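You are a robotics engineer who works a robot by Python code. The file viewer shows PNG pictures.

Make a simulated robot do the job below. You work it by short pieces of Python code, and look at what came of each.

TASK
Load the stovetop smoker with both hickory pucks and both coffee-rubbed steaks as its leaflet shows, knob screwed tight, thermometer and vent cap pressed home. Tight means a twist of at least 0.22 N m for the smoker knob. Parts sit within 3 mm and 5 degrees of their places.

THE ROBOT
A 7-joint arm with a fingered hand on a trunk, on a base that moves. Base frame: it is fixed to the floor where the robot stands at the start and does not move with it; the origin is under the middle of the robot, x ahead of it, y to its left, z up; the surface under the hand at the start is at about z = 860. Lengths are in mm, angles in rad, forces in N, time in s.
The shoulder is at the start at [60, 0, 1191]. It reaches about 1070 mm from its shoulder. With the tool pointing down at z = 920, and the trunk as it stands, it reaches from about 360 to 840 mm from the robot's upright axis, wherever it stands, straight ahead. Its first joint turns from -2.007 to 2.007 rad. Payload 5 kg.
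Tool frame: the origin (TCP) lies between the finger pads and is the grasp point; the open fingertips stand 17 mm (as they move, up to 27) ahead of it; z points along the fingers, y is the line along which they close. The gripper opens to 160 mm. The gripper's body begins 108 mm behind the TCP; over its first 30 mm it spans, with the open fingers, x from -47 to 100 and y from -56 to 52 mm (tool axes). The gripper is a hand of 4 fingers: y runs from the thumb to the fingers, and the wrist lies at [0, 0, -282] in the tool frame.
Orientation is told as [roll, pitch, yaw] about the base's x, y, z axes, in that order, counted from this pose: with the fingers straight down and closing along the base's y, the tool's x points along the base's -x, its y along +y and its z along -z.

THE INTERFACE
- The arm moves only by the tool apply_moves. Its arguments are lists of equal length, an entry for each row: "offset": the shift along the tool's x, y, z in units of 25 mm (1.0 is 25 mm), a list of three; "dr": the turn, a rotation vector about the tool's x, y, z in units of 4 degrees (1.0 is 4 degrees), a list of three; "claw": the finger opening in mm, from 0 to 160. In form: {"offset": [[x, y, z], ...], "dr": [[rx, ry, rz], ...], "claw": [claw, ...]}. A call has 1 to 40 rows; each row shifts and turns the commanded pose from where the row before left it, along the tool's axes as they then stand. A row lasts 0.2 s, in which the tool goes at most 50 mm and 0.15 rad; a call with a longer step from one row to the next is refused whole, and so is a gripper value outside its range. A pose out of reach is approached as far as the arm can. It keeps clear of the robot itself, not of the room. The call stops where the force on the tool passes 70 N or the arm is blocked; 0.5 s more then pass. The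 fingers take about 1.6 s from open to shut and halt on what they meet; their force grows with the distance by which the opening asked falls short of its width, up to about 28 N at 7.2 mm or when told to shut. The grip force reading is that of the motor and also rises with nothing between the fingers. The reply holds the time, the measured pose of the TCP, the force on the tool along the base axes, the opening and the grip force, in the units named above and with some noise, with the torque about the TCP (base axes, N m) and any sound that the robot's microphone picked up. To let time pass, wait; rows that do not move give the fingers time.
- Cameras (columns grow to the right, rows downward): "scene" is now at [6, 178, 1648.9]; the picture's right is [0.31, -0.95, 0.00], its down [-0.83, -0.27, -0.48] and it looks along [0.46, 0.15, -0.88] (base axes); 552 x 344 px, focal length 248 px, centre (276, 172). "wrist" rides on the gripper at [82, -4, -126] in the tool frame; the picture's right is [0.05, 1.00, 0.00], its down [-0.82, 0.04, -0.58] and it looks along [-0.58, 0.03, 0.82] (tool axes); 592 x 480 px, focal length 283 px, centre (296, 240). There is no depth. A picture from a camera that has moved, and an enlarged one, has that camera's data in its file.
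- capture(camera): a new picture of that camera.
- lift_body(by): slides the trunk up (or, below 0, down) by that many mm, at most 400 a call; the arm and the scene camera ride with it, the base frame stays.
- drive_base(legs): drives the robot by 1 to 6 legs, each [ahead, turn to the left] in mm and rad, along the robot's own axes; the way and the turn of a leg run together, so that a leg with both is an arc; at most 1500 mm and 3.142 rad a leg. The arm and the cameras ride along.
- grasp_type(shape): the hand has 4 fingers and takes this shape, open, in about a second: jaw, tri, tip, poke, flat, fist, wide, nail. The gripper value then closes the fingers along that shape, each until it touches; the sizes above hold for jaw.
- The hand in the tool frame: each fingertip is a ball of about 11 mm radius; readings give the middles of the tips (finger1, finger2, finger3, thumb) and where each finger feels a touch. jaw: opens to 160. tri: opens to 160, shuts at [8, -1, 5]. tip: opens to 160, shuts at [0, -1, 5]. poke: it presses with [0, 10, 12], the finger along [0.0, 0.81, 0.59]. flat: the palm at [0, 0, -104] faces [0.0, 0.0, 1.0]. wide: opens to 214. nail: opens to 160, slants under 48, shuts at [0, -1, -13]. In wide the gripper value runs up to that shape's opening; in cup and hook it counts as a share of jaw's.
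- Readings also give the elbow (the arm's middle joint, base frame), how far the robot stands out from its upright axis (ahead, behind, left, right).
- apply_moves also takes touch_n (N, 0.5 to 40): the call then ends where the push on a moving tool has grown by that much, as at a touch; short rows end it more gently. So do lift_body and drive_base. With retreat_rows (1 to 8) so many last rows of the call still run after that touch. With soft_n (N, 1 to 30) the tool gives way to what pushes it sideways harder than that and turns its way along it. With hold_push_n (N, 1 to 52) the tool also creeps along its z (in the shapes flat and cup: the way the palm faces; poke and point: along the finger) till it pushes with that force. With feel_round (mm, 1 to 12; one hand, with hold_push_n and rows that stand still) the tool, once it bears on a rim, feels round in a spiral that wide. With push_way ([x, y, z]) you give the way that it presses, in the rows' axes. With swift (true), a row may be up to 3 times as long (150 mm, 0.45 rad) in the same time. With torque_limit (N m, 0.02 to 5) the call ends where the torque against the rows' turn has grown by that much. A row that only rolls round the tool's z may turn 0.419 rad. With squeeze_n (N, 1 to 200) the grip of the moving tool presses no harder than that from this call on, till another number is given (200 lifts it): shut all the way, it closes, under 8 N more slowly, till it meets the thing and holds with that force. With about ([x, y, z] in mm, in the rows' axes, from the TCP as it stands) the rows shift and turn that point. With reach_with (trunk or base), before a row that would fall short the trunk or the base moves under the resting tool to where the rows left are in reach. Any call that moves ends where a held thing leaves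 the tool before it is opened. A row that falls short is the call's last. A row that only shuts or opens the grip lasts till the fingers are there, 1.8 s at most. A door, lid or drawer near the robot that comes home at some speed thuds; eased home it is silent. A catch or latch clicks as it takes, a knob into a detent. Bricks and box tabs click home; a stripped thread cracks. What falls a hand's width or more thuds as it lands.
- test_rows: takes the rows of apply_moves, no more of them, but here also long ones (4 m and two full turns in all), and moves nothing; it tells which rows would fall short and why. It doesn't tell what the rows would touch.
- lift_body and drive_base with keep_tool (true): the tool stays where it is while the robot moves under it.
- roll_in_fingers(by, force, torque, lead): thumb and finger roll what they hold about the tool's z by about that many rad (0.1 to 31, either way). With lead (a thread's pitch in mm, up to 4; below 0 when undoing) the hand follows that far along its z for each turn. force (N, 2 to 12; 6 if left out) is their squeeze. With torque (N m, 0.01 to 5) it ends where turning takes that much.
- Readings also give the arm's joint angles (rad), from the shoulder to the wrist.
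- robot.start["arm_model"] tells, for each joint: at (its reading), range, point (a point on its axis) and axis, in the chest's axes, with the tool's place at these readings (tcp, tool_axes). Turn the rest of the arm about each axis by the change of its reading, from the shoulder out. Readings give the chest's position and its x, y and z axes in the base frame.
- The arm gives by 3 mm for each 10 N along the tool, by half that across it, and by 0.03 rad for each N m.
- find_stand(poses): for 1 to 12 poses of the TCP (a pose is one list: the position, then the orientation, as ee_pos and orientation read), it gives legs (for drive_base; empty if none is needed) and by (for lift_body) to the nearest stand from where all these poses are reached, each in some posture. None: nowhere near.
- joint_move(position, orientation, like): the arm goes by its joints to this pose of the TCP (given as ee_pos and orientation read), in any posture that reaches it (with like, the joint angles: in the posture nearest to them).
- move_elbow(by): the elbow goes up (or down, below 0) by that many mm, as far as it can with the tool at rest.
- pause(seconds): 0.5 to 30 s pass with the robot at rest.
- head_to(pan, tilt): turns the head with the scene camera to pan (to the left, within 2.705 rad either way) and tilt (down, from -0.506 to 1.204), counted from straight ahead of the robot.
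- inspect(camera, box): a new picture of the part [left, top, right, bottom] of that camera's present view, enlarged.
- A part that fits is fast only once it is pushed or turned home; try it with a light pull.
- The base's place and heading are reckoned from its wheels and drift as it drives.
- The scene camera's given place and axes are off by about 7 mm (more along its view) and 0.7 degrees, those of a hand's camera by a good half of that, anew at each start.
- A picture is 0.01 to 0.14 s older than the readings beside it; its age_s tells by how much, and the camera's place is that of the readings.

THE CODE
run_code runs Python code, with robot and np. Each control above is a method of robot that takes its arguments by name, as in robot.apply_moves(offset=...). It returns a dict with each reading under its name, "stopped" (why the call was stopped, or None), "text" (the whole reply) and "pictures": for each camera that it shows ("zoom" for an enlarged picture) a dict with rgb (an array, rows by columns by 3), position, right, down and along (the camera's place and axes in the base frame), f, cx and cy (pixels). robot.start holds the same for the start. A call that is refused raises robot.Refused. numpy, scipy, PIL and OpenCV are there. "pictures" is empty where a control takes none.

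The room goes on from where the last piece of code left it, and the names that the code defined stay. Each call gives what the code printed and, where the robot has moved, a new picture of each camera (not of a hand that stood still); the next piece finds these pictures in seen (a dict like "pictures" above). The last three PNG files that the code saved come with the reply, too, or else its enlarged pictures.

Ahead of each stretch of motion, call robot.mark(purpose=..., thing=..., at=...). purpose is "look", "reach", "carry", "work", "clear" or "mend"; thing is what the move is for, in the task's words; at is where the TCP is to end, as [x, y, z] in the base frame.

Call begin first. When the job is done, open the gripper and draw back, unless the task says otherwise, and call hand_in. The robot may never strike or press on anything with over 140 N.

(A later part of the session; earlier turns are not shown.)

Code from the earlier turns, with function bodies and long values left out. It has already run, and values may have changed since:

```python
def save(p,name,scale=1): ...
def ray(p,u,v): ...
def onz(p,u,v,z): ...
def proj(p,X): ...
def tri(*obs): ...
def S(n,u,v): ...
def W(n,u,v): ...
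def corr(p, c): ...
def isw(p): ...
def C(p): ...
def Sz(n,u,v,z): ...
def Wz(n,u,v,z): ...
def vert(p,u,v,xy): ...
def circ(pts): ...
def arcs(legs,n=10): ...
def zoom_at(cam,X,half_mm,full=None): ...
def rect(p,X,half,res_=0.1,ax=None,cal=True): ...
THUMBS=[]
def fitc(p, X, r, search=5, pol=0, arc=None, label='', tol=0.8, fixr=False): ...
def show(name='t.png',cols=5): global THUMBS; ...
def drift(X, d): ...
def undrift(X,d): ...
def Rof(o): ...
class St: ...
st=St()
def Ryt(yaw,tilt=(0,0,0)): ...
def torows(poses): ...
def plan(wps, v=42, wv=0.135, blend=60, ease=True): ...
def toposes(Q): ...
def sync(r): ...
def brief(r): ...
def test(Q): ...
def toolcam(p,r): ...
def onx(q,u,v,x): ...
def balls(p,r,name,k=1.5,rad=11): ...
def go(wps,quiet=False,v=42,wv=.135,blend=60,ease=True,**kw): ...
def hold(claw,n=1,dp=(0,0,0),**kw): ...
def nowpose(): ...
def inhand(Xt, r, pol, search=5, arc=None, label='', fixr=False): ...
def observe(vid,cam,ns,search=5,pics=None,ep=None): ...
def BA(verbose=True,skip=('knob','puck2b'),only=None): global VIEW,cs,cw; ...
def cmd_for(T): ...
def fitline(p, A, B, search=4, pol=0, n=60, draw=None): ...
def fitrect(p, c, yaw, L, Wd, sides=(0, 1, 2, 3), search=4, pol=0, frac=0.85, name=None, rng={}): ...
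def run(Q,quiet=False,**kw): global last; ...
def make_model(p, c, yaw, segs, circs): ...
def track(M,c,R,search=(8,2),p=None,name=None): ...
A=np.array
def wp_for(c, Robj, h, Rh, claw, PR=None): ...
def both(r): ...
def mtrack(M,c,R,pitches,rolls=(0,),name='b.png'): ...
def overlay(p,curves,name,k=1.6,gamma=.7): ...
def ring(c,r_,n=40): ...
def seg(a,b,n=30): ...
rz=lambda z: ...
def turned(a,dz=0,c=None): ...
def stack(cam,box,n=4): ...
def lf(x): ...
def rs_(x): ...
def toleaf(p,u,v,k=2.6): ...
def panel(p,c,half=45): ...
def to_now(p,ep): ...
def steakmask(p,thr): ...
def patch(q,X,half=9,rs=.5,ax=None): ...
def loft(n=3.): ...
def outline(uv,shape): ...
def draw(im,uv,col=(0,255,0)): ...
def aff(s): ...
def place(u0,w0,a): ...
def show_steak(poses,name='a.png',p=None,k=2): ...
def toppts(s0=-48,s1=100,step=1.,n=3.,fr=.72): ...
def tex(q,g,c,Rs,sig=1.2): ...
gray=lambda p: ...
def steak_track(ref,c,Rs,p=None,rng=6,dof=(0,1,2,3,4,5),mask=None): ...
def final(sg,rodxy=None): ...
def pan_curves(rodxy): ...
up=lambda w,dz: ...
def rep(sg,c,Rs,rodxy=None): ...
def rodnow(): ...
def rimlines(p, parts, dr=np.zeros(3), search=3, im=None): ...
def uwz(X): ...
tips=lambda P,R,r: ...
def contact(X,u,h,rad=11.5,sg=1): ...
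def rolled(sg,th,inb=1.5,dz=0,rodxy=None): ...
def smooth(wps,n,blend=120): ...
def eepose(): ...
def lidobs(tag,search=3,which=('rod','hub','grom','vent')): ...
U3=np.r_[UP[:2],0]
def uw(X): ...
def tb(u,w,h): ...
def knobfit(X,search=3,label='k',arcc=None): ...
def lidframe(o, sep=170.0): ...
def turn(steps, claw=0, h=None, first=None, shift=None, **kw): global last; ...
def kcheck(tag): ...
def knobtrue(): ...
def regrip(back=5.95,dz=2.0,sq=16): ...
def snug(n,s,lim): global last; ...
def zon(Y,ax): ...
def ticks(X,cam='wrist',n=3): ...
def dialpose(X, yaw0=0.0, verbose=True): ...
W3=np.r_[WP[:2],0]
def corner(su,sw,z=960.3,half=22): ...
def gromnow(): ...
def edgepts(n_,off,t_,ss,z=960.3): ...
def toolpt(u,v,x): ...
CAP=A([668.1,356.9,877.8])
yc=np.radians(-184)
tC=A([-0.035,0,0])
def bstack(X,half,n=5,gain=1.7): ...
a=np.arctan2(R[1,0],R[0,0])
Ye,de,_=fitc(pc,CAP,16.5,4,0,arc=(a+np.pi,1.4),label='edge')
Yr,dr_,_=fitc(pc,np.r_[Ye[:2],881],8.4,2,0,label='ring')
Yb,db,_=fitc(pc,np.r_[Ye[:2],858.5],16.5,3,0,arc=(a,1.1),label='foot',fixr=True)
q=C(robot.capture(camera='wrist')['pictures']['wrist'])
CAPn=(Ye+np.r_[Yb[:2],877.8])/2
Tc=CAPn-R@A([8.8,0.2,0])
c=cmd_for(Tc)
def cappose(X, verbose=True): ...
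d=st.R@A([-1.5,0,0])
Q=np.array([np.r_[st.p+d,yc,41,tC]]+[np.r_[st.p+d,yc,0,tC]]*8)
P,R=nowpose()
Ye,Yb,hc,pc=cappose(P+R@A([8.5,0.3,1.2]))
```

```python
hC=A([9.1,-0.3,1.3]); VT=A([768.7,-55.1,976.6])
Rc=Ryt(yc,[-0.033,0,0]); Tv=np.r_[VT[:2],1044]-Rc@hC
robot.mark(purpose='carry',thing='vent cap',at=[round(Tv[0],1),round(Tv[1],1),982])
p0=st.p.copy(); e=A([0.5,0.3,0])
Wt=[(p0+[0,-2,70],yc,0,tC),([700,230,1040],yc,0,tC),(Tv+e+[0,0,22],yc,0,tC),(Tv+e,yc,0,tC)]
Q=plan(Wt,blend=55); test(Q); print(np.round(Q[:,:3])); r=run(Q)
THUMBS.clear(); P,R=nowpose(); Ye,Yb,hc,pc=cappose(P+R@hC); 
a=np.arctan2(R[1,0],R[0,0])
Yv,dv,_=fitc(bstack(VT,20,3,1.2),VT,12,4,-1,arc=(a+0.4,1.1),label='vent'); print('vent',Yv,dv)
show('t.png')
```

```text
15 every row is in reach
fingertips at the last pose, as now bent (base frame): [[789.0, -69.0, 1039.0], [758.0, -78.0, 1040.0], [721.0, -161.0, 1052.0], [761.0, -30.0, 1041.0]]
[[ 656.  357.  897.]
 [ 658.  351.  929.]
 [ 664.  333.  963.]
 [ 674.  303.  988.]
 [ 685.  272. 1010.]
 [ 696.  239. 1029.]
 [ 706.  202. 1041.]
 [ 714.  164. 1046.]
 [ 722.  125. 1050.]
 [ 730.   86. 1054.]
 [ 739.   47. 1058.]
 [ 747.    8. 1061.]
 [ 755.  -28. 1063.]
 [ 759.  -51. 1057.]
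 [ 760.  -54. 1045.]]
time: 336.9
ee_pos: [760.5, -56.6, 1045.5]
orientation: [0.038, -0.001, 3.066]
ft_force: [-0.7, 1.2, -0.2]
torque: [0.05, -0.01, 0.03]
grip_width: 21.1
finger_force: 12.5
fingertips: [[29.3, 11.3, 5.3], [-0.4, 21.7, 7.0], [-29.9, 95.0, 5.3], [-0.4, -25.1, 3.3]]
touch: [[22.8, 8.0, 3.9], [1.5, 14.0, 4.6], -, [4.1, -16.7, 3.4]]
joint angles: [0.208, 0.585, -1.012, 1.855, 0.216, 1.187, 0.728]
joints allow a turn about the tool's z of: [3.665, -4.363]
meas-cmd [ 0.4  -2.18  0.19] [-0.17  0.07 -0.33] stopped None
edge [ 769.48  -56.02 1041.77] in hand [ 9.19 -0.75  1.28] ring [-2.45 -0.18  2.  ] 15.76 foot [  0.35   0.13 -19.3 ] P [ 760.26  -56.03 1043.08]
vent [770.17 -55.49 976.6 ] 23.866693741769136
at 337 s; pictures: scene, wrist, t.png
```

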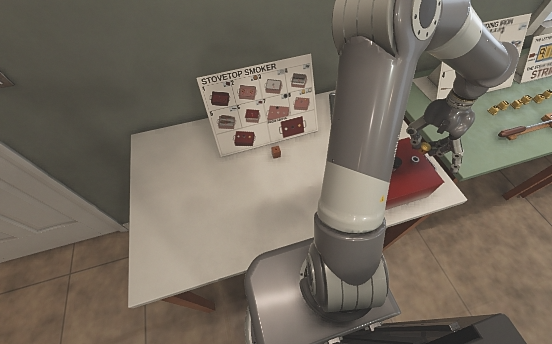

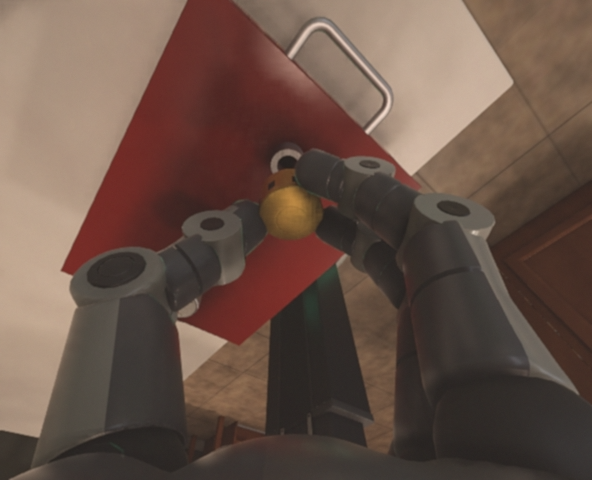

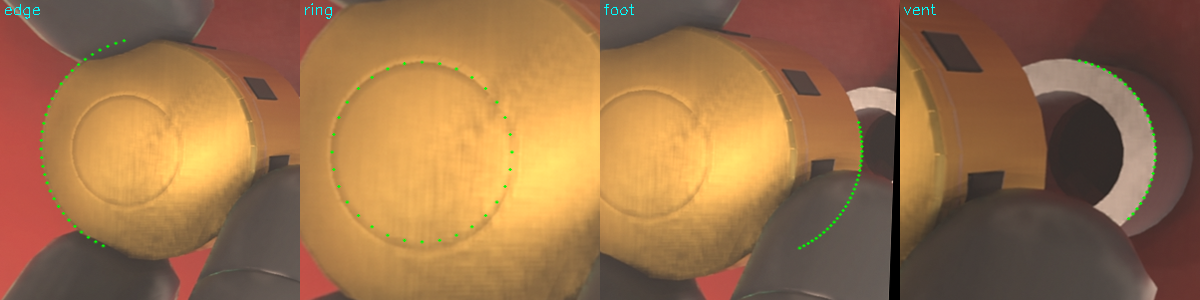

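```python
C0=A([704.3,.6,0])
def lid4(sets):
    e={}
    for k,(n_,off,t_,ss) in sets.items():
        v=edgepts(n_,off,t_,ss); print(k,[(a_,float(b_),float(c_)) for a_,b_,c_ in v]); g=[b_ for a_,b_,c_ in v if c_<0.4]; e[k]=np.mean(g) if g else np.nan
    return e
SETS={'U+':(U3,135.2,W3,(80,60,0)),'U-':(-U3,135.2,W3,(-80,-60)),'W+':(W3,100,U3,(100,50,0)),'W-':(-W3,100,U3,(-100,-60,-20))}
e0=lid4(SETS); print(e0, e0['U+']+e0['U-'], e0['W+']+e0['W-'])
THUMBS.clear()
Yv,dv,_=fitc(bstack(VT,20,3,1.2),VT,12,4,-1,arc=(a+0.65,1.2),label='vent',fixr=True); print('vent',Yv,(Yv-C0)@U3,(Yv-C0)@W3)
cam=C(robot.capture(camera='wrist')['pictures']['wrist'])['position']; print('cam',(cam-C0)@U3,(cam-C0)@W3,cam[2])
z=stack('scene',[398,134,452,168],4); save(z,'z.png',2); show('t.png')
```

```text
U+ [(80, 137.2, 1.99), (60, 136.0, 0.49), (0, 136.25, 0.02)]
U- [(-80, 132.55, 0.04), (-60, 132.7, 0.03)]
W+ [(100, 101.0, 0.03), (50, 100.75, 0.02), (0, 100.5, 0.03)]
W- [(-100, 99.25, 0.03), (-60, 98.55, 0.44), (-20, 98.4, 2.4)]
{'U+': np.float64(136.25), 'U-': np.float64(132.625), 'W+': np.float64(100.75), 'W-': np.float64(99.25)} 268.875 200.0
vent [770.1  -55.52 976.6 ] 86.47444549431803 1.188103315138041
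cam 142.18560138470485 49.308743100794736 1168.3565689948646
at 337 s; pictures: z.png, t.png
```

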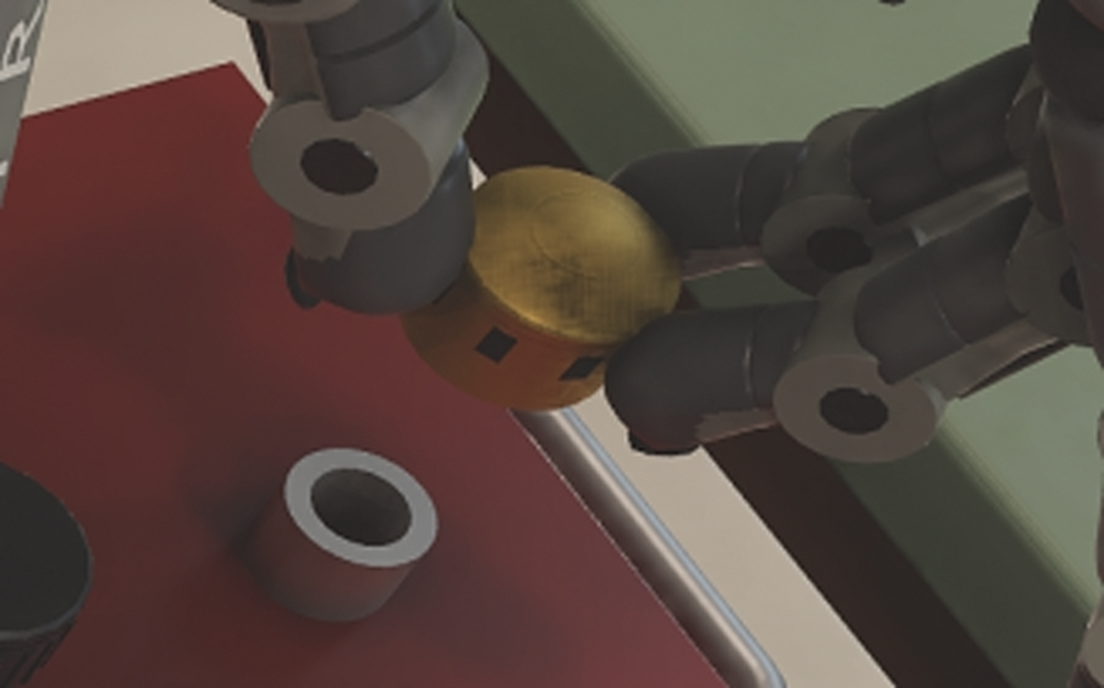

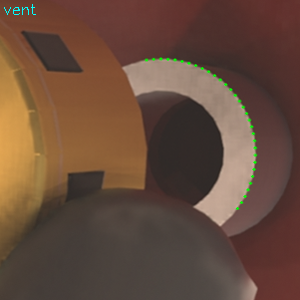

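```python
c=st.p+[0,0.3,-41]
r=go([(c,yc,0,[-0.032,0,0])],v=18)
def capcheck():
    THUMBS.clear(); P,R=nowpose(); Ye,Yb,hc,pc=cappose(P+R@hC)
    e=lid4({'U+':(U3,135.2,W3,(70,0,-10)),'U-':(-U3,135.2,W3,(-80,-60)),'W+':(W3,100,U3,(100,50))})
    cam=C(pc)['position']; cu,cw_=(cam-C0)@U3,(cam-C0)@W3
    k=1.002*268.875/(e['U+']+e['U-']); vu=cu+(e['U+']-cu)*k-(136.25-86.47)*1.002; vw=cw_+(e['W+']-cw_)*k-(100.87-1.19)*1.002
    print('k',round(k,4),'vent uw',round(vu,2),round(vw,2),'cap edge uw',round((Ye-C0)@U3,2),round((Ye-C0)@W3,2),'foot uw',round((Yb-C0)@U3,2),round((Yb-C0)@W3,2),'foot over tube',round(Yb[2]-(cam[2]+(976.6-cam[2])*k),2))
    return Ye,Yb
Ye,Yb=capcheck()
z=stack('scene',[398,140,440,166],5); save(z,'z.png',2)
cs_=C(z)['position']; a=np.arctan2(cs_[1]-VT[1],cs_[0]-VT[0]); nrm=A([-np.sin(a),np.cos(a),0])
Y1,d1,_=fitc(z,np.r_[VT[:2],960.3],12,3,0,arc=(a,1.3),label='tube foot',fixr=True)
Y2,d2,_=fitc(z,np.r_[VT[:2],Yb[2]],16.5,4,0,arc=(a,1.1),label='cap foot',fixr=True)
print('scene: tube',Y1,'cap',Y2,'sideways',(Y2-Y1)@nrm,nrm); show('t.png')
```

```text
time: 338.4
ee_pos: [759.1, -57.1, 1004.8]
orientation: [0.038, -0.001, 3.066]
ft_force: [-0.6, -0.1, 0.3]
torque: [0.02, -0.01, -0.02]
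grip_width: 21.1
finger_force: 12.0
fingertips: [[29.3, 11.3, 5.3], [-0.4, 21.7, 7.0], [-29.9, 95.0, 5.3], [-0.4, -25.1, 3.3]]
touch: [[22.9, 7.7, 4.3], [1.9, 13.7, 4.6], -, [4.1, -15.7, 2.9]]
joint angles: [0.246, 0.639, -0.962, 1.892, 0.309, 1.096, 0.712]
joints allow a turn about the tool's z of: [3.665, -4.712]
meas-cmd [-1.   -2.98  0.49] [-0.34  0.08 -0.33] stopped None
edge [ 766.35  -57.54 1002.3 ] in hand [ 9.23 -0.78  1.28] ring [-2.07 -0.23  2.  ] 15.92 foot [  0.2    0.79 -19.3 ] P [ 757.09  -57.56 1003.6 ]
U+ [(70, 136.45, 1.64), (0, 135.0, 0.03), (-10, 135.05, 0.02)]
U- [(-80, 135.1, 0.04), (-60, 135.15, 0.04)]
W+ [(100, 99.7, 0.03), (50, 99.45, 0.02)]
k 0.9973 vent uw 85.16 -0.45 cap edge uw 84.99 -2.8 foot uw 84.62 -2.07 foot over tube 5.99
scene: tube [768.92 -55.17 960.3 ] cap [769.25 -57.43 983.  ] sideways 2.148333885851918 [-0.2  -0.98  0.  ]
at 338 s; pictures: scene, wrist, z.png, t.png
```

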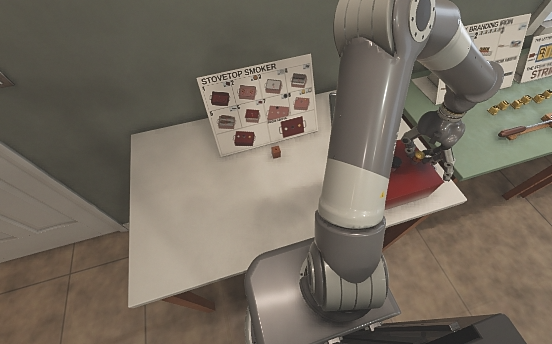

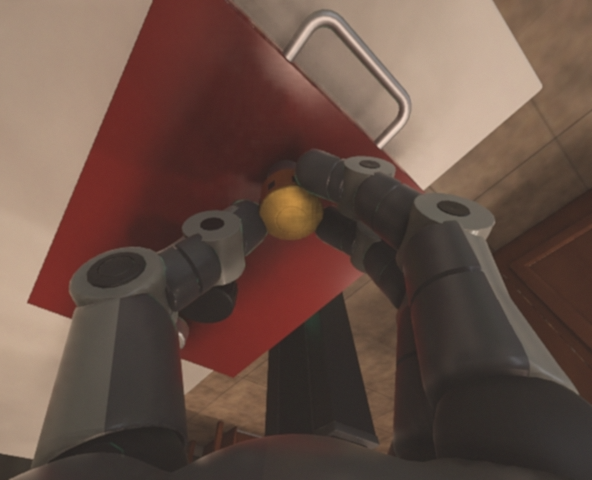

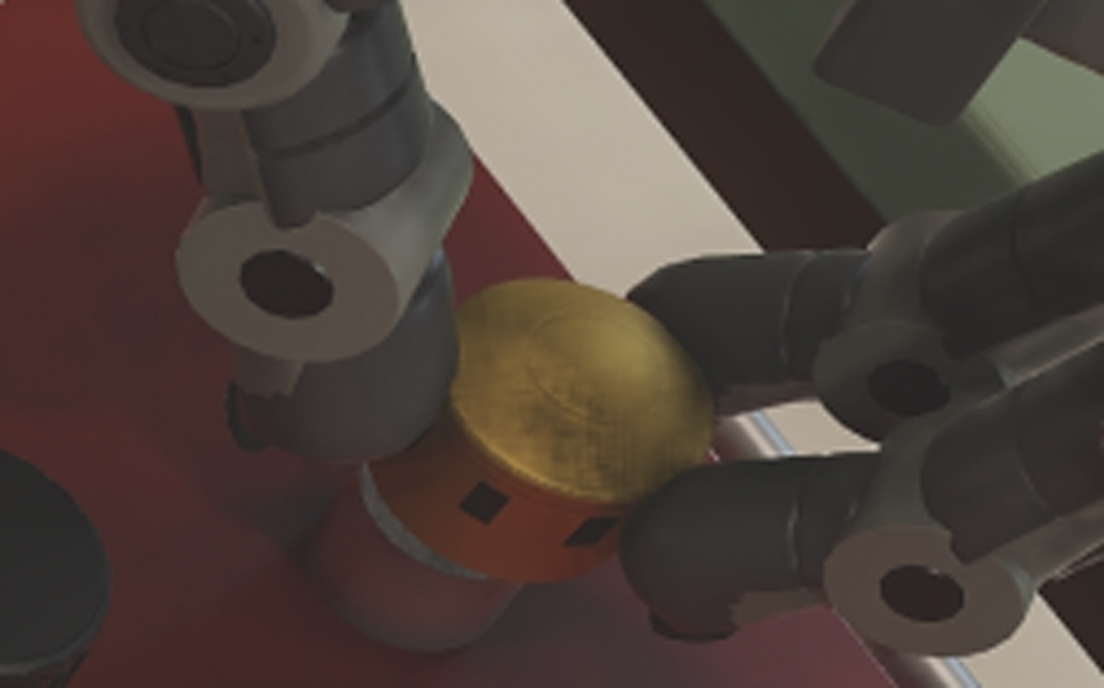

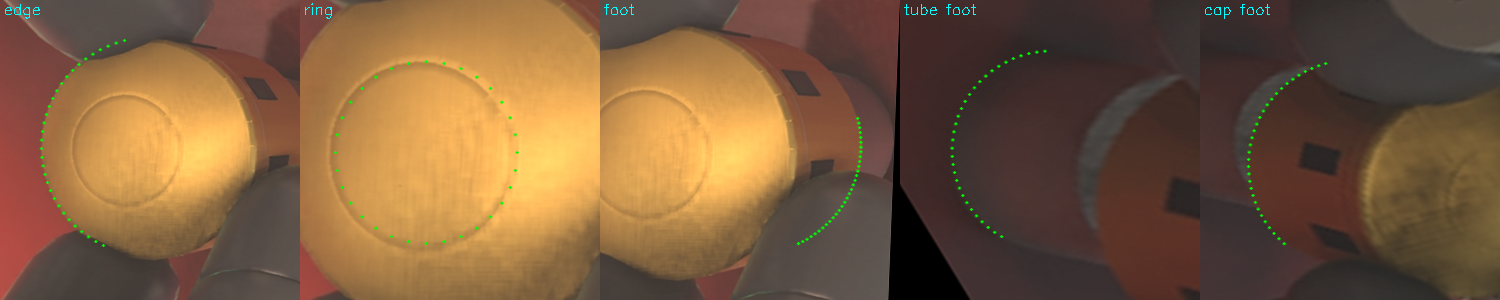

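```python
p0=st.p.copy(); d=A([1.5,1.8,0])
zs_=np.cumsum([1.0,1.5,1.5,1.5,1.5]+[2.0]*7)
Q=np.array([np.r_[p0+d+A([0,0,-z_]),yc,0,st.tilt] for z_ in zs_]); print(zs_[-1])
r=run(Q,touch_n=4)
Ye,Yb=capcheck()
z=stack('scene',[398,140,440,166],5); save(z,'z.png',2)
```

```text
21.0
time: 340.4
ee_pos: [761.8, -53.8, 996.8]
orientation: [0.038, 0.0, 3.065]
ft_force: [0.2, -0.2, 1.0]
torque: [-0.02, 0.01, -0.03]
grip_width: 21.2
finger_force: 17.2
fingertips: [[30.4, 9.9, 4.2], [-0.4, 21.7, 7.0], [-29.9, 95.0, 5.3], [0.2, -24.2, 2.8]]
touch: [[23.9, 5.3, 3.2], [1.8, 14.2, 5.6], -, [3.9, -16.5, 2.1]]
joint angles: [0.25, 0.656, -0.948, 1.888, 0.328, 1.082, 0.716]
joints allow a turn about the tool's z of: [3.665, -4.712]
stopped in row 8: the force on the tool changed by as much as was asked; the commanded pose now lies on the row's line, as far along as the tool got
meas-cmd [ 0.2  -1.48 -0.01] [-0.34  0.03 -0.39] stopped stopped in row 8: the force on the tool changed by as much as was asked; the commanded pose now lies on the row's line, as far along as the tool got
edge [768.04 -52.94 993.57] in hand [ 8.68 -0.62  1.29] ring [-1.97 -0.43  2.  ] 16.59 foot [  0.47   0.28 -19.3 ] P [759.34 -52.84 994.86]
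U+ [(70, 135.05, 1.58), (0, 133.9, 0.03), (-10, 133.95, 0.02)]
U- [(-80, 135.5, 0.03), (-60, 135.6, 0.02)]
W+ [(100, 100.3, 0.02), (50, 100.1, 0.02)]
k 0.9998 vent uw 84.05 0.31 cap edge uw 83.23 1.77 foot uw 83.39 2.29 foot over tube -2.37
at 340 s; pictures: scene, wrist, z.png
```

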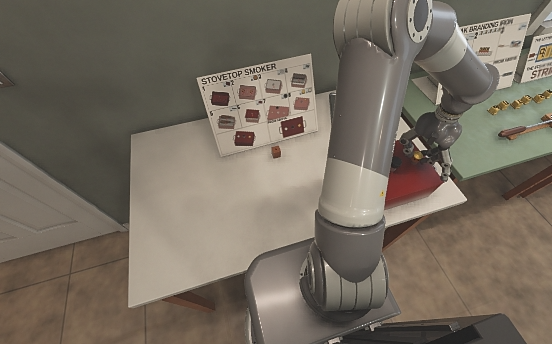

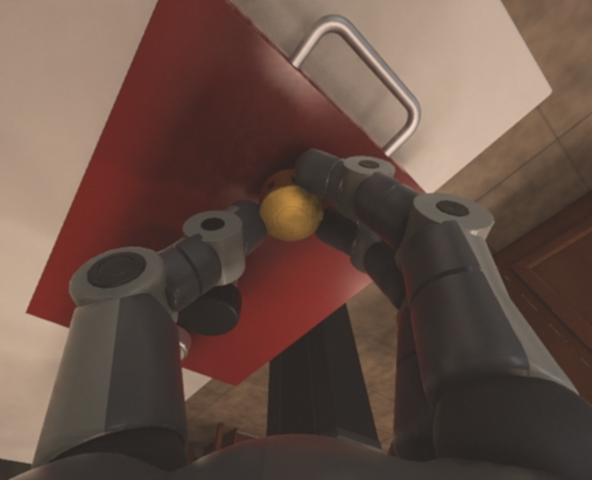

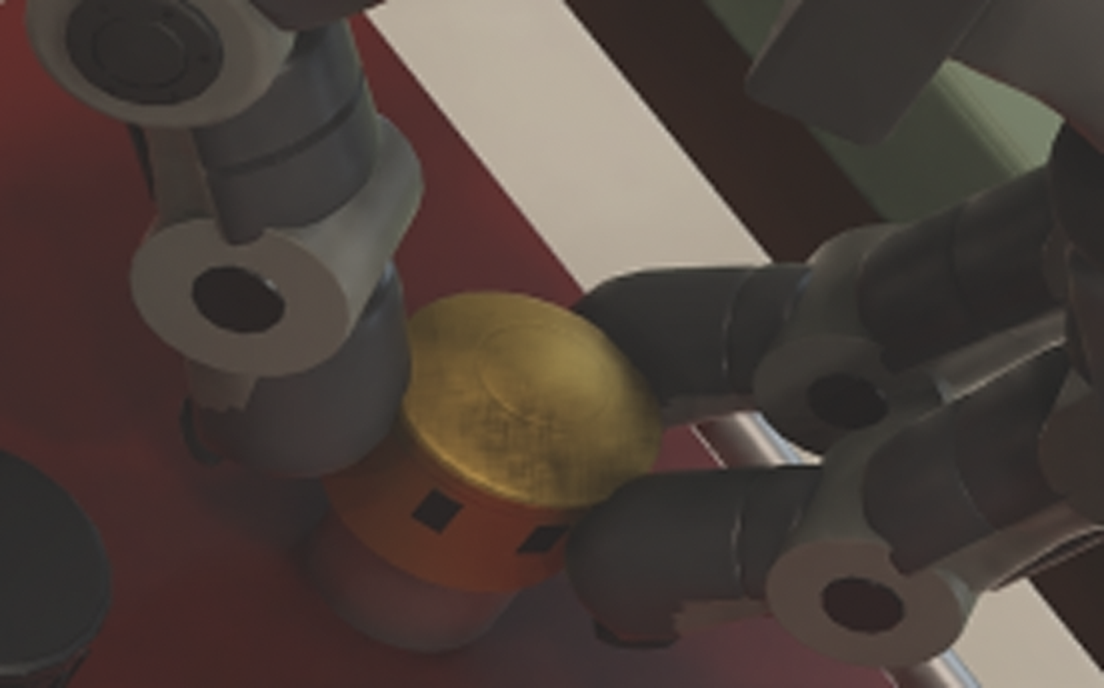

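```python
def sceneside(zf):
    z=stack('scene',[398,140,440,166],5); save(z,'z.png',2)
    Y1,d1,_=fitc(z,np.r_[VT[:2],960.3],12,3,0,arc=(a,1.2),label='tube foot',fixr=True)
    Y2,d2,_=fitc(z,np.r_[VT[:2],zf],16.5,4,0,arc=(a,1.1),label='cap foot',fixr=True)
    print('scene: tube',Y1,'cap',Y2,'sideways',round((Y2-Y1)@nrm,2),'along',round((Y2-Y1)@A([np.cos(a),np.sin(a),0]),2))
THUMBS.clear(); sceneside(976.5)
p0=st.p.copy(); d=A([-0.35,-1.5,0])
Q=np.array([np.r_[p0+d*min(1,i/6),yc,0,st.tilt] for i in range(1,12)])
r=run(Q,hold_push_n=3.5)
st.p[2]=r['ee_pos'][2]-r['ft_force'][2]*0.3
Ye,Yb=capcheck(); sceneside(Yb[2]+1.5); show('t.png')
```

```text
scene: tube [768.89 -55.32 960.3 ] cap [770.79 -53.9  976.5 ] sideways -1.78 along -1.58
time: 342.7
ee_pos: [761.0, -56.0, 996.9]
orientation: [0.038, 0.0, 3.065]
ft_force: [0.6, 1.6, 2.2]
mean force: [0.52, 0.88, 2.88]
torque: [0.01, 0.02, 0.02]
grip_width: 20.1
finger_force: 16.2
fingertips: [[29.9, 9.9, 6.8], [-0.4, 21.7, 7.0], [-29.9, 95.0, 5.3], [0.2, -24.2, 2.8]]
touch: [[24.5, 6.2, 3.7], [2.0, 14.1, 4.9], -, [3.8, -15.9, 2.7]]
joint angles: [0.257, 0.656, -0.948, 1.888, 0.33, 1.08, 0.71]
joints allow a turn about the tool's z of: [3.665, -4.712]
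meas-cmd [-0.25 -2.18  0.09] [-0.34  0.03 -0.39] stopped None
edge [768.83 -54.75 994.45] in hand [ 8.64 -0.83  1.28] ring [-1.7  -0.03  2.  ] 16.01 foot [  0.43   0.16 -19.3 ] P [760.16 -54.86 995.74]
U+ [(70, 134.4, 1.8), (0, 134.55, 0.02), (-10, 134.6, 0.0)]
U- [(-80, 137.4, 0.04), (-60, 137.5, 0.05)]
W+ [(100, 101.55, 0.02), (50, 101.4, 0.02)]
k 0.9904 vent uw 84.76 1.1 cap edge uw 85.02 0.93 foot uw 85.23 1.34 foot over tube -2.84
scene: tube [768.85 -55.33 960.3 ] cap [770.   -55.68 976.65] sideways 0.11 along -1.2
at 343 s; pictures: scene, wrist, z.png, t.png
```

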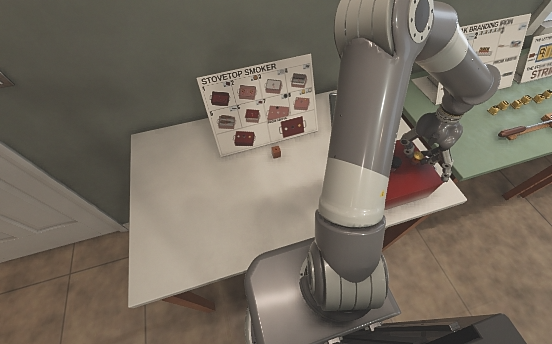

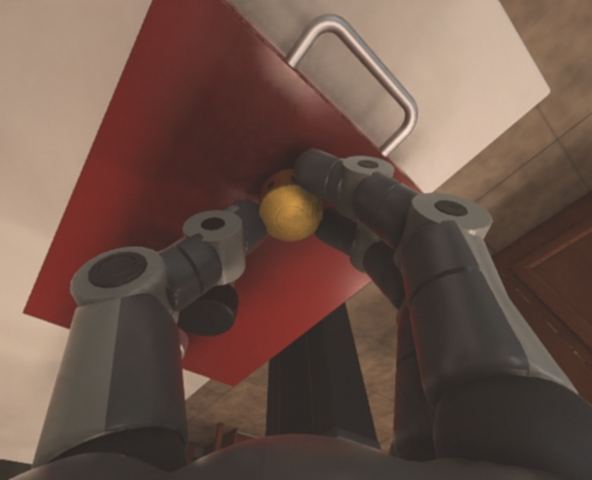

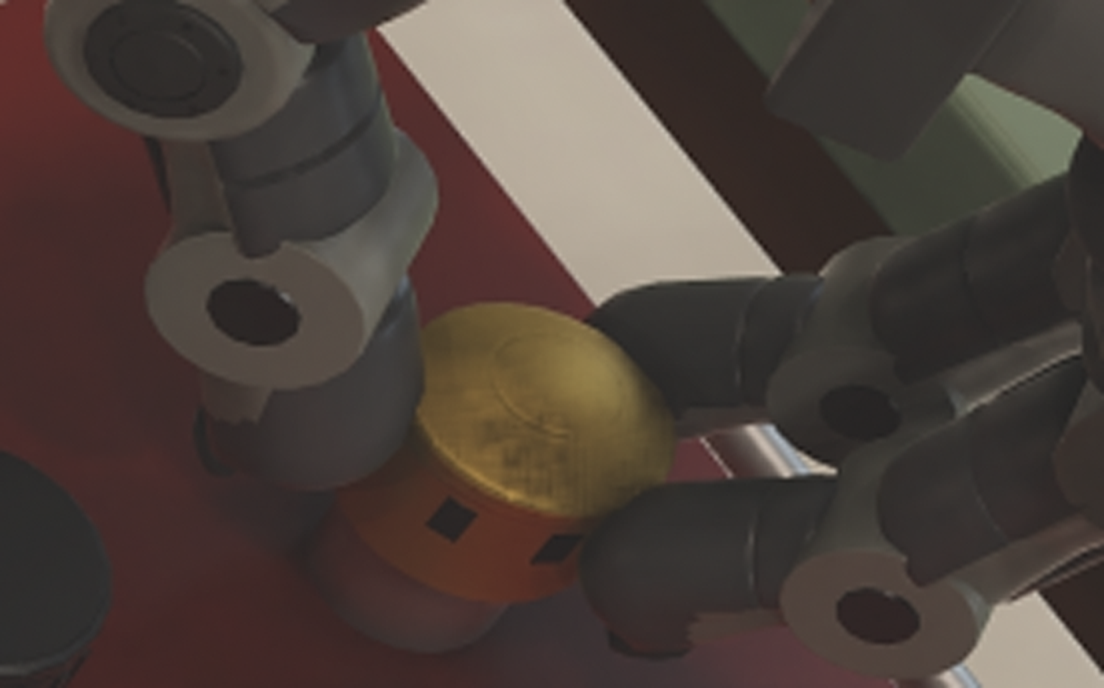

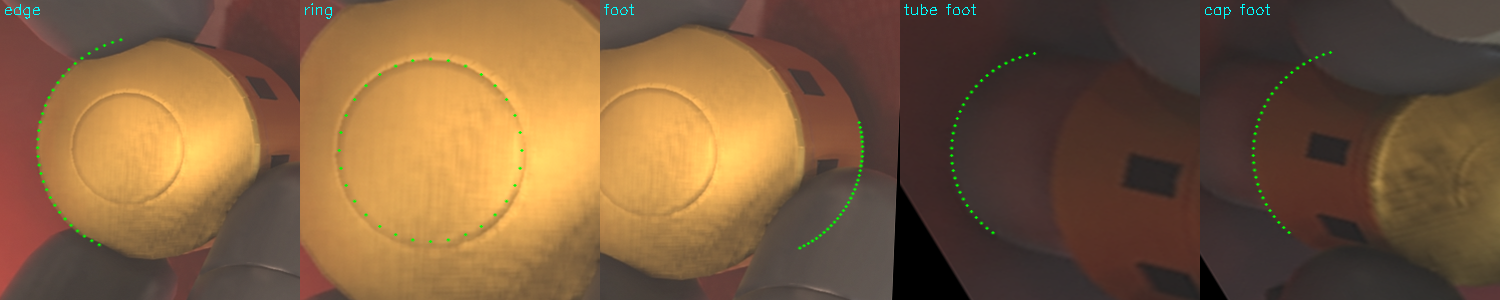

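```python
p0=st.p.copy(); d=A([-1.3,0.4,0])
Q=np.array([np.r_[p0+d*min(1,i/6),yc,0,st.tilt] for i in range(1,13)])
r=run(Q,hold_push_n=3.5)
st.p[2]=r['ee_pos'][2]-r['ft_force'][2]*0.3
Ye,Yb=capcheck(); sceneside(r['ee_pos'][2]-20.2); show('t.png')
```

```text
time: 345.5
ee_pos: [760.3, -56.5, 987.6]
orientation: [0.038, -0.001, 3.066]
ft_force: [0.4, 0.2, 0.2]
mean force: [0.09, 0.23, -0.4]
torque: [0.01, -0.03, -0.02]
grip_width: 20.6
finger_force: 11.3
fingertips: [[29.7, 11.2, 5.9], [-0.4, 21.7, 7.0], [-29.9, 95.0, 5.3], [-0.2, -24.5, 2.9]]
touch: [[23.8, 6.6, 4.2], [3.1, 13.6, 4.8], -, [4.3, -15.8, 2.5]]
joint angles: [0.264, 0.667, -0.935, 1.897, 0.349, 1.061, 0.707]
joints allow a turn about the tool's z of: [3.665, -4.712]
meas-cmd [ 0.35 -3.08 -8.64] [-0.34  0.08 -0.33] stopped None
edge [768.15 -55.67 985.75] in hand [ 8.92 -0.54  1.29] ring [-2.11 -0.02  2.  ] 15.87 foot [  0.35   0.32 -19.3 ] P [759.21 -55.48 987.05]
U+ [(70, 136.35, 2.01), (0, 135.0, 0.02), (-10, 135.05, 0.02)]
U- [(-80, 136.6, 0.02), (-60, 136.6, 0.03)]
W+ [(100, 101.05, 0.03), (50, 100.8, 0.03)]
k 0.9919 vent uw 85.19 0.62 cap edge uw 85.1 -0.2 foot uw 85.16 0.27 foot over tube -11.26
scene: tube [771.24 -58.46 960.3 ] cap [769.29 -56.1  967.4 ] sideways -1.91 along 2.39
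at 345 s; pictures: scene, wrist, z.png, t.png
```

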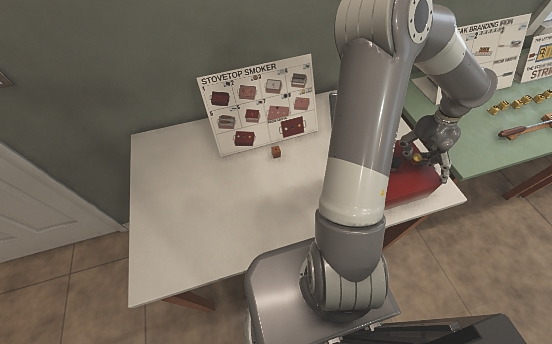

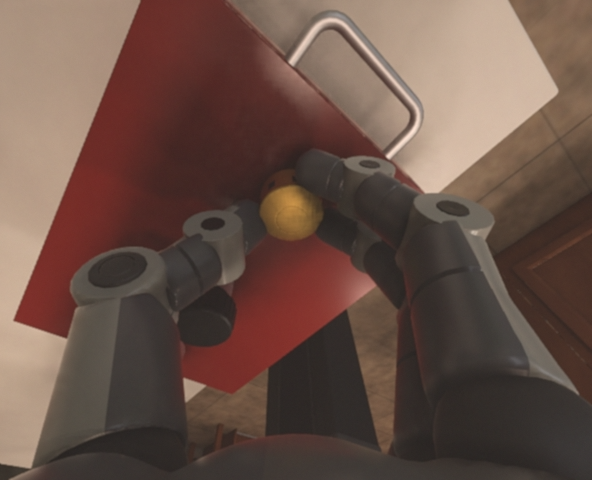

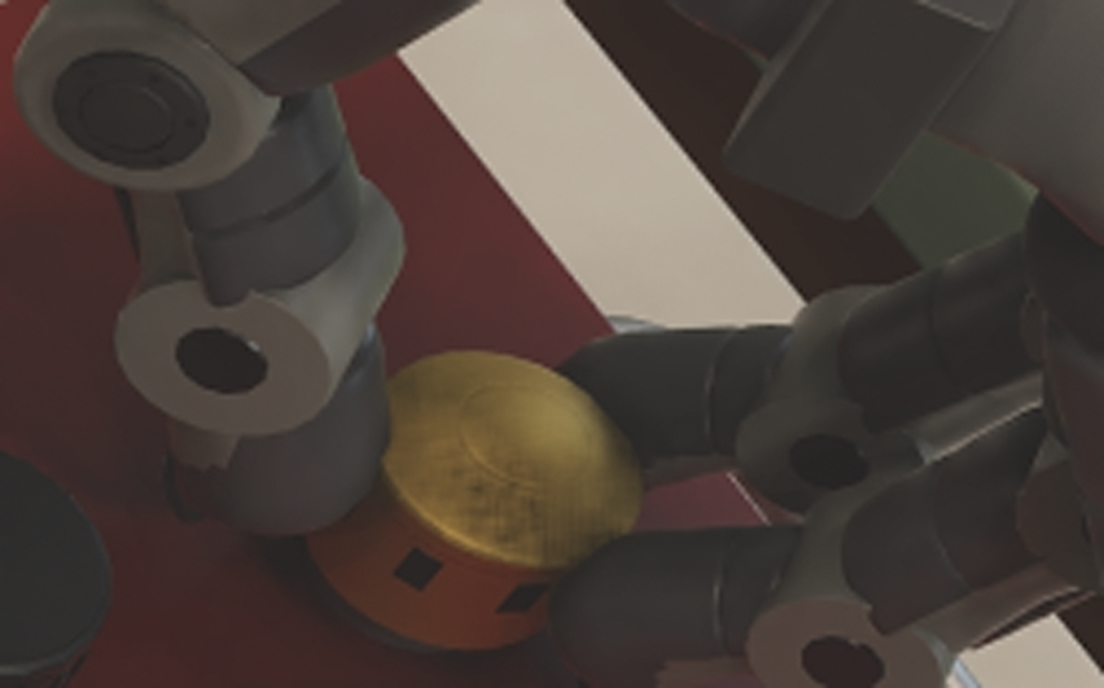

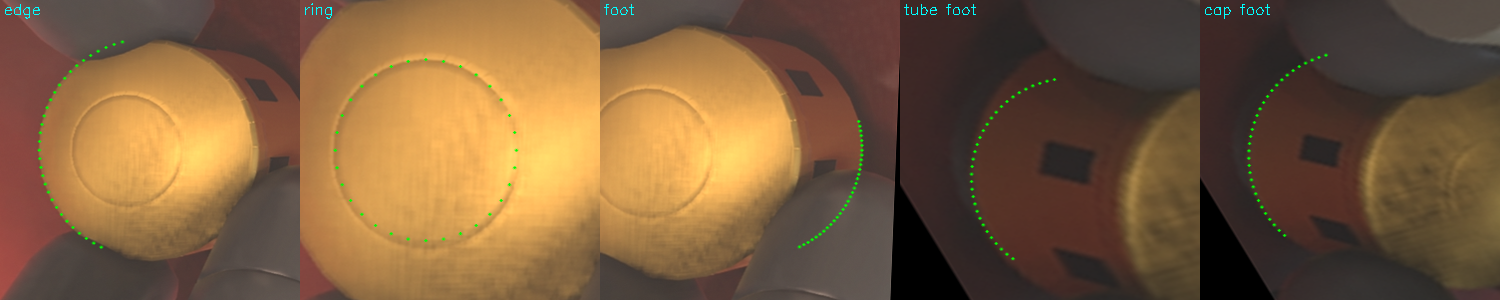

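```python
robot.mark(purpose='work',thing='vent cap',at=[760.3,-56,981])
p0=st.p.copy()
Q=np.array([np.r_[p0+[0,0.3*min(1,i/3),-min(i,11)*1.0],yc,0,st.tilt] for i in range(1,14)])
r=run(Q,touch_n=22,squeeze_n=24)
Ye,Yb=capcheck(); sceneside(r['ee_pos'][2]-19); show('t.png')
```

```text
time: 348.2
ee_pos: [759.7, -54.8, 980.6]
orientation: [0.038, 0.0, 3.066]
ft_force: [-2.6, 0.0, 7.9]
mean force: [-2.22, 0.13, 7.78]
torque: [0.0, 0.0, 0.03]
grip_width: 20.0
finger_force: 23.8
fingertips: [[30.3, 9.5, 5.6], [-0.2, 21.4, 4.6], [-29.9, 95.0, 5.3], [-0.8, -22.8, 2.7]]
touch: [[23.8, 6.6, 2.2], [2.1, 14.9, 4.8], -, [3.0, -15.9, 3.4]]
joint angles: [0.269, 0.679, -0.925, 1.901, 0.367, 1.045, 0.705]
joints allow a turn about the tool's z of: [3.665, -4.712]
meas-cmd [-0.25 -1.68  4.06] [-0.34  0.02 -0.33] stopped None
edge [766.85 -54.49 978.38] in hand [ 8.04 -0.14  1.3 ] ring [-1.71  0.03  2.  ] 16.02 foot [  0.62   0.65 -19.3 ] P [758.83 -53.97 979.67]
U+ [(70, 135.5, 2.34), (0, 134.25, 0.02), (-10, 134.35, 0.02)]
U- [(-80, 137.5, 0.03), (-60, 137.55, 0.02)]
W+ [(100, 101.25, 0.03), (50, 101.0, 0.03)]
k 0.9911 vent uw 84.47 0.79 cap edge uw 83.35 -0.18 foot uw 83.38 0.72 foot over tube -18.66
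scene: tube [765.85 -56.88 960.3 ] cap [768.19 -58.59 961.6 ] sideways 1.2 along -2.63
at 348 s; pictures: scene, wrist, z.png, t.png
```

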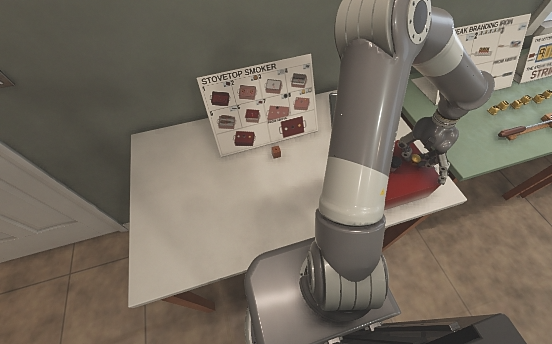

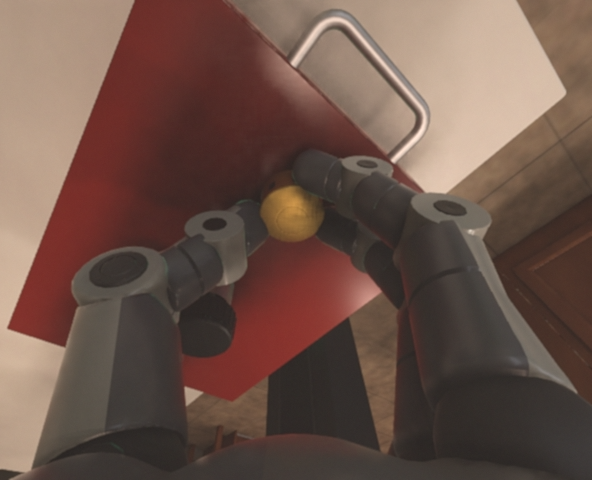

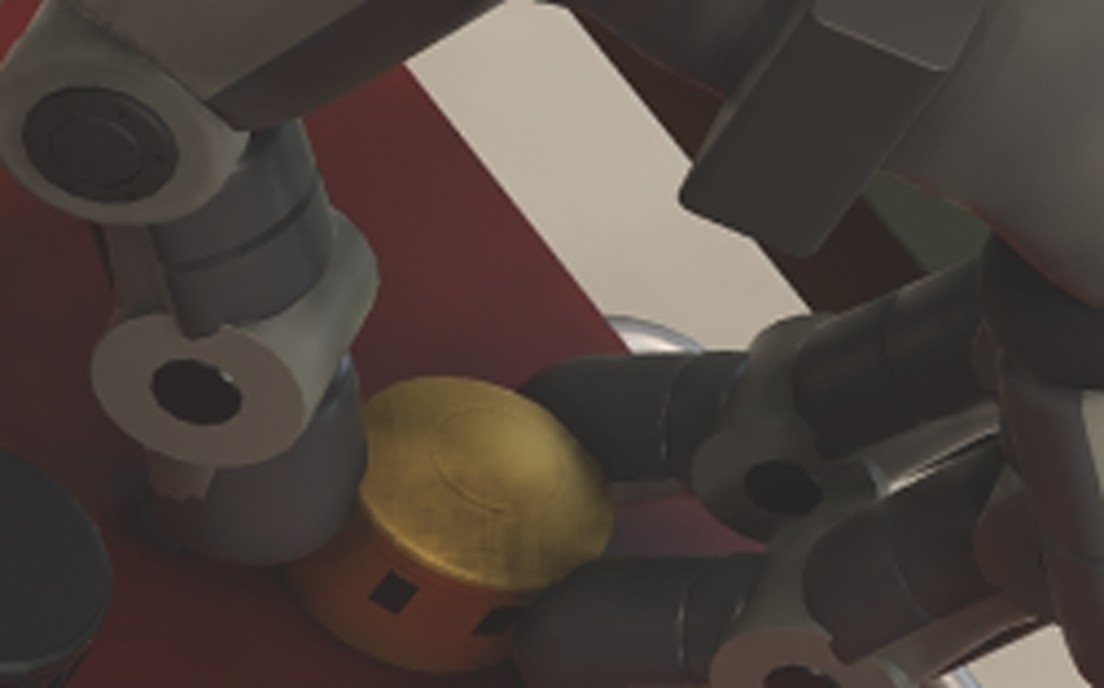

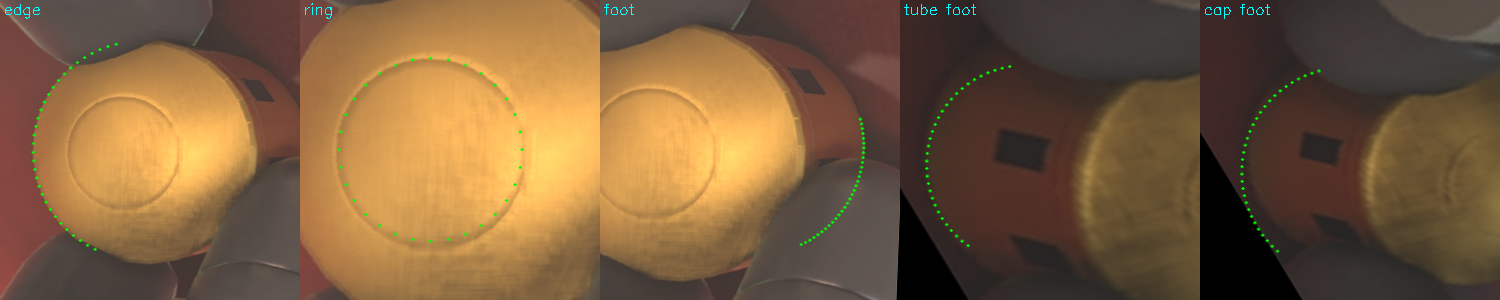

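```python
p0=st.p.copy()
Q=np.array([np.r_[p0+[-0.3*min(1,i/3),0,-min(i,5)*0.8],yc,0,st.tilt] for i in range(1,8)])
r=run(Q,touch_n=16)
Ye,Yb=capcheck(); z=stack('scene',[398,144,440,170],5); z['rgb']=np.clip(z['rgb']*1.8,0,255).astype(np.uint8); save(z,'z.png',2)
```

```text
time: 349.8
ee_pos: [760.0, -54.3, 979.7]
orientation: [0.029, 0.005, 3.065]
ft_force: [-1.8, 1.2, 17.5]
mean force: [-1.59, 0.92, 17.16]
torque: [0.19, -0.03, -0.03]
grip_width: 20.5
finger_force: 23.8
fingertips: [[30.0, 10.5, 4.7], [-0.2, 21.4, 4.6], [-29.9, 95.0, 5.3], [-0.8, -22.8, 2.7]]
touch: [[24.2, 6.8, 3.5], [3.3, 14.7, 5.1], -, [2.0, -17.9, 6.6]]
joint angles: [0.276, 0.675, -0.92, 1.902, 0.374, 1.042, 0.7]
joints allow a turn about the tool's z of: [3.665, -4.712]
meas-cmd [ 0.35 -1.18  7.16] [ 0.15 -0.3  -0.39] stopped None
edge [767.4  -54.65 977.67] in hand [7.99 0.03 1.3 ] ring [-1.86 -0.21  2.  ] 16.06 foot [  0.61   1.06 -19.3 ] P [759.43 -53.97 978.93]
U+ [(70, 136.1, 2.19), (0, 134.95, 0.03), (-10, 135.0, 0.03)]
U- [(-80, 136.6, 0.06), (-60, 136.7, 0.04)]
W+ [(100, 101.45, 0.03), (50, 101.2, 0.02)]
k 0.9919 vent uw 85.14 1.02 cap edge uw 83.87 0.06 foot uw 83.63 1.26 foot over tube -19.28
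at 350 s; pictures: scene, wrist, z.png
```

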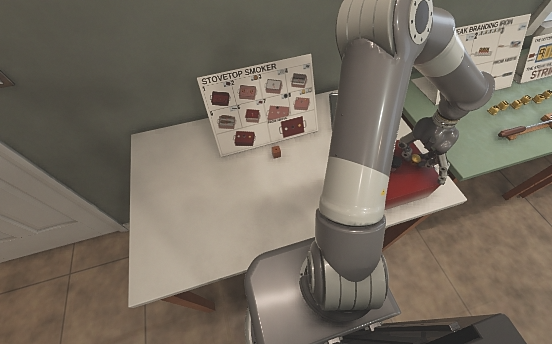

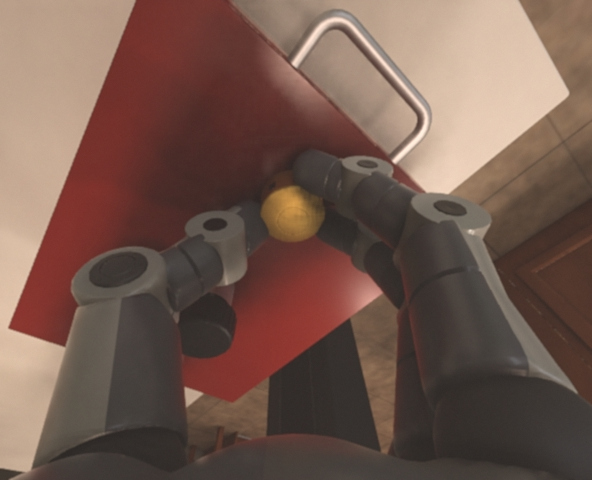

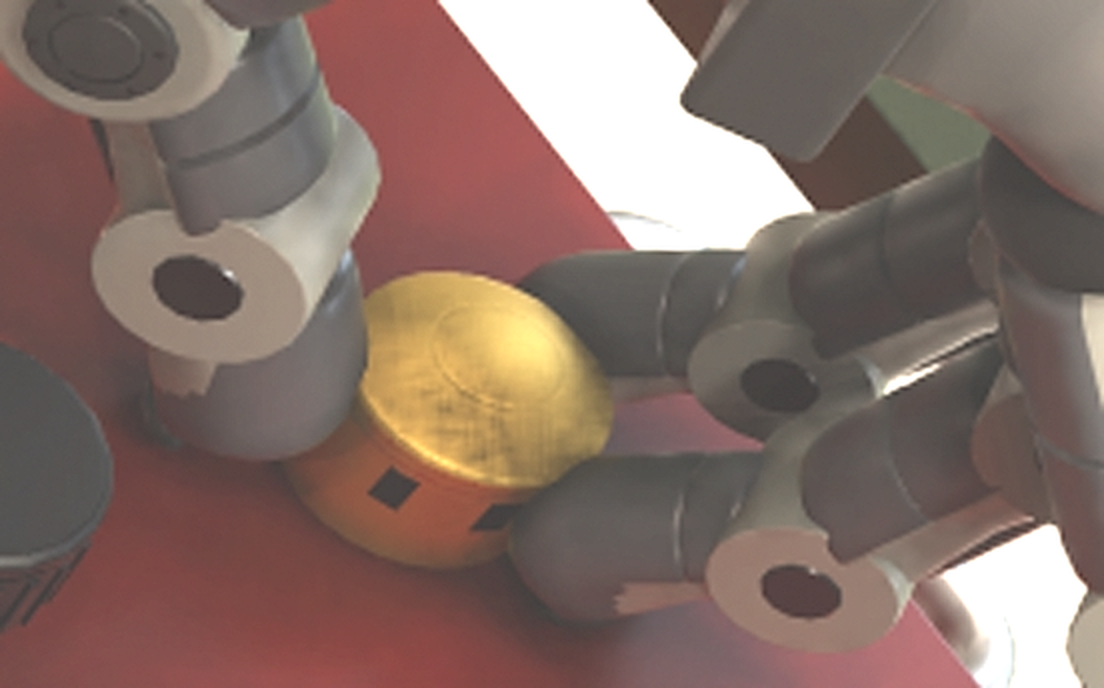

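```python
robot.mark(purpose='reach',thing='vent cap',at=[768.7,-55,1005])
p1=st.p+[0,0,8.6]; tC=A([-0.02,0,0])
r=run(np.array([np.r_[st.p+[0,0,4.5],yc,0,st.tilt],np.r_[p1,yc,0,st.tilt],np.r_[p1,yc,42,st.tilt]]),quiet=True); print(r['grip_width'],r['ft_force'],r.get('heard'))
p2=p1+st.R@A([8.7,0.6,0]); p2[2]=p1[2]+31
rows=[(p1+[0,0,6],42),(p1+[0,0,18],42),((p1+p2)/2*[1,1,0]+[0,0,p1[2]+28],40),(p2,26),(p2,0),(p2,0)]
r=run(np.array([np.r_[x,yc,c_,tC] for x,c_ in rows]),squeeze_n=14)
z=stack('scene',[398,140,440,166],5); z['rgb']=np.clip(z['rgb']*1.8,0,255).astype(np.uint8); save(z,'z.png',2)
zr=stack('wrist',[220,130,370,252],3); zr['rgb']=np.clip(zr['rgb']*1.5,0,255).astype(np.uint8); save(zr,'zw.png',2)
```

```text
42.7 [-0.6, 0.4, 1.0] None
time: 354.7
ee_pos: [767.6, -58.9, 1011.8]
orientation: [0.023, 0.005, 3.065]
ft_force: [0.0, -0.7, 0.7]
mean force: [-0.04, -0.11, -0.02]
torque: [-0.03, 0.02, -0.01]
grip_width: 0.1
finger_force: 14.1
fingertips: [[30.7, -2.9, 1.6], [0.4, 7.9, 6.7], [-30.8, 116.4, -8.4], [-0.3, -9.4, 2.8]]
joint angles: [0.272, 0.644, -0.949, 1.852, 0.3, 1.129, 0.702]
joints allow a turn about the tool's z of: [3.665, -4.712]
meas-cmd [-0.69 -4.57 -0.34] [-0.19 -0.27 -0.39] stopped None
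at 355 s; pictures: scene, wrist, z.png, zw.png
```

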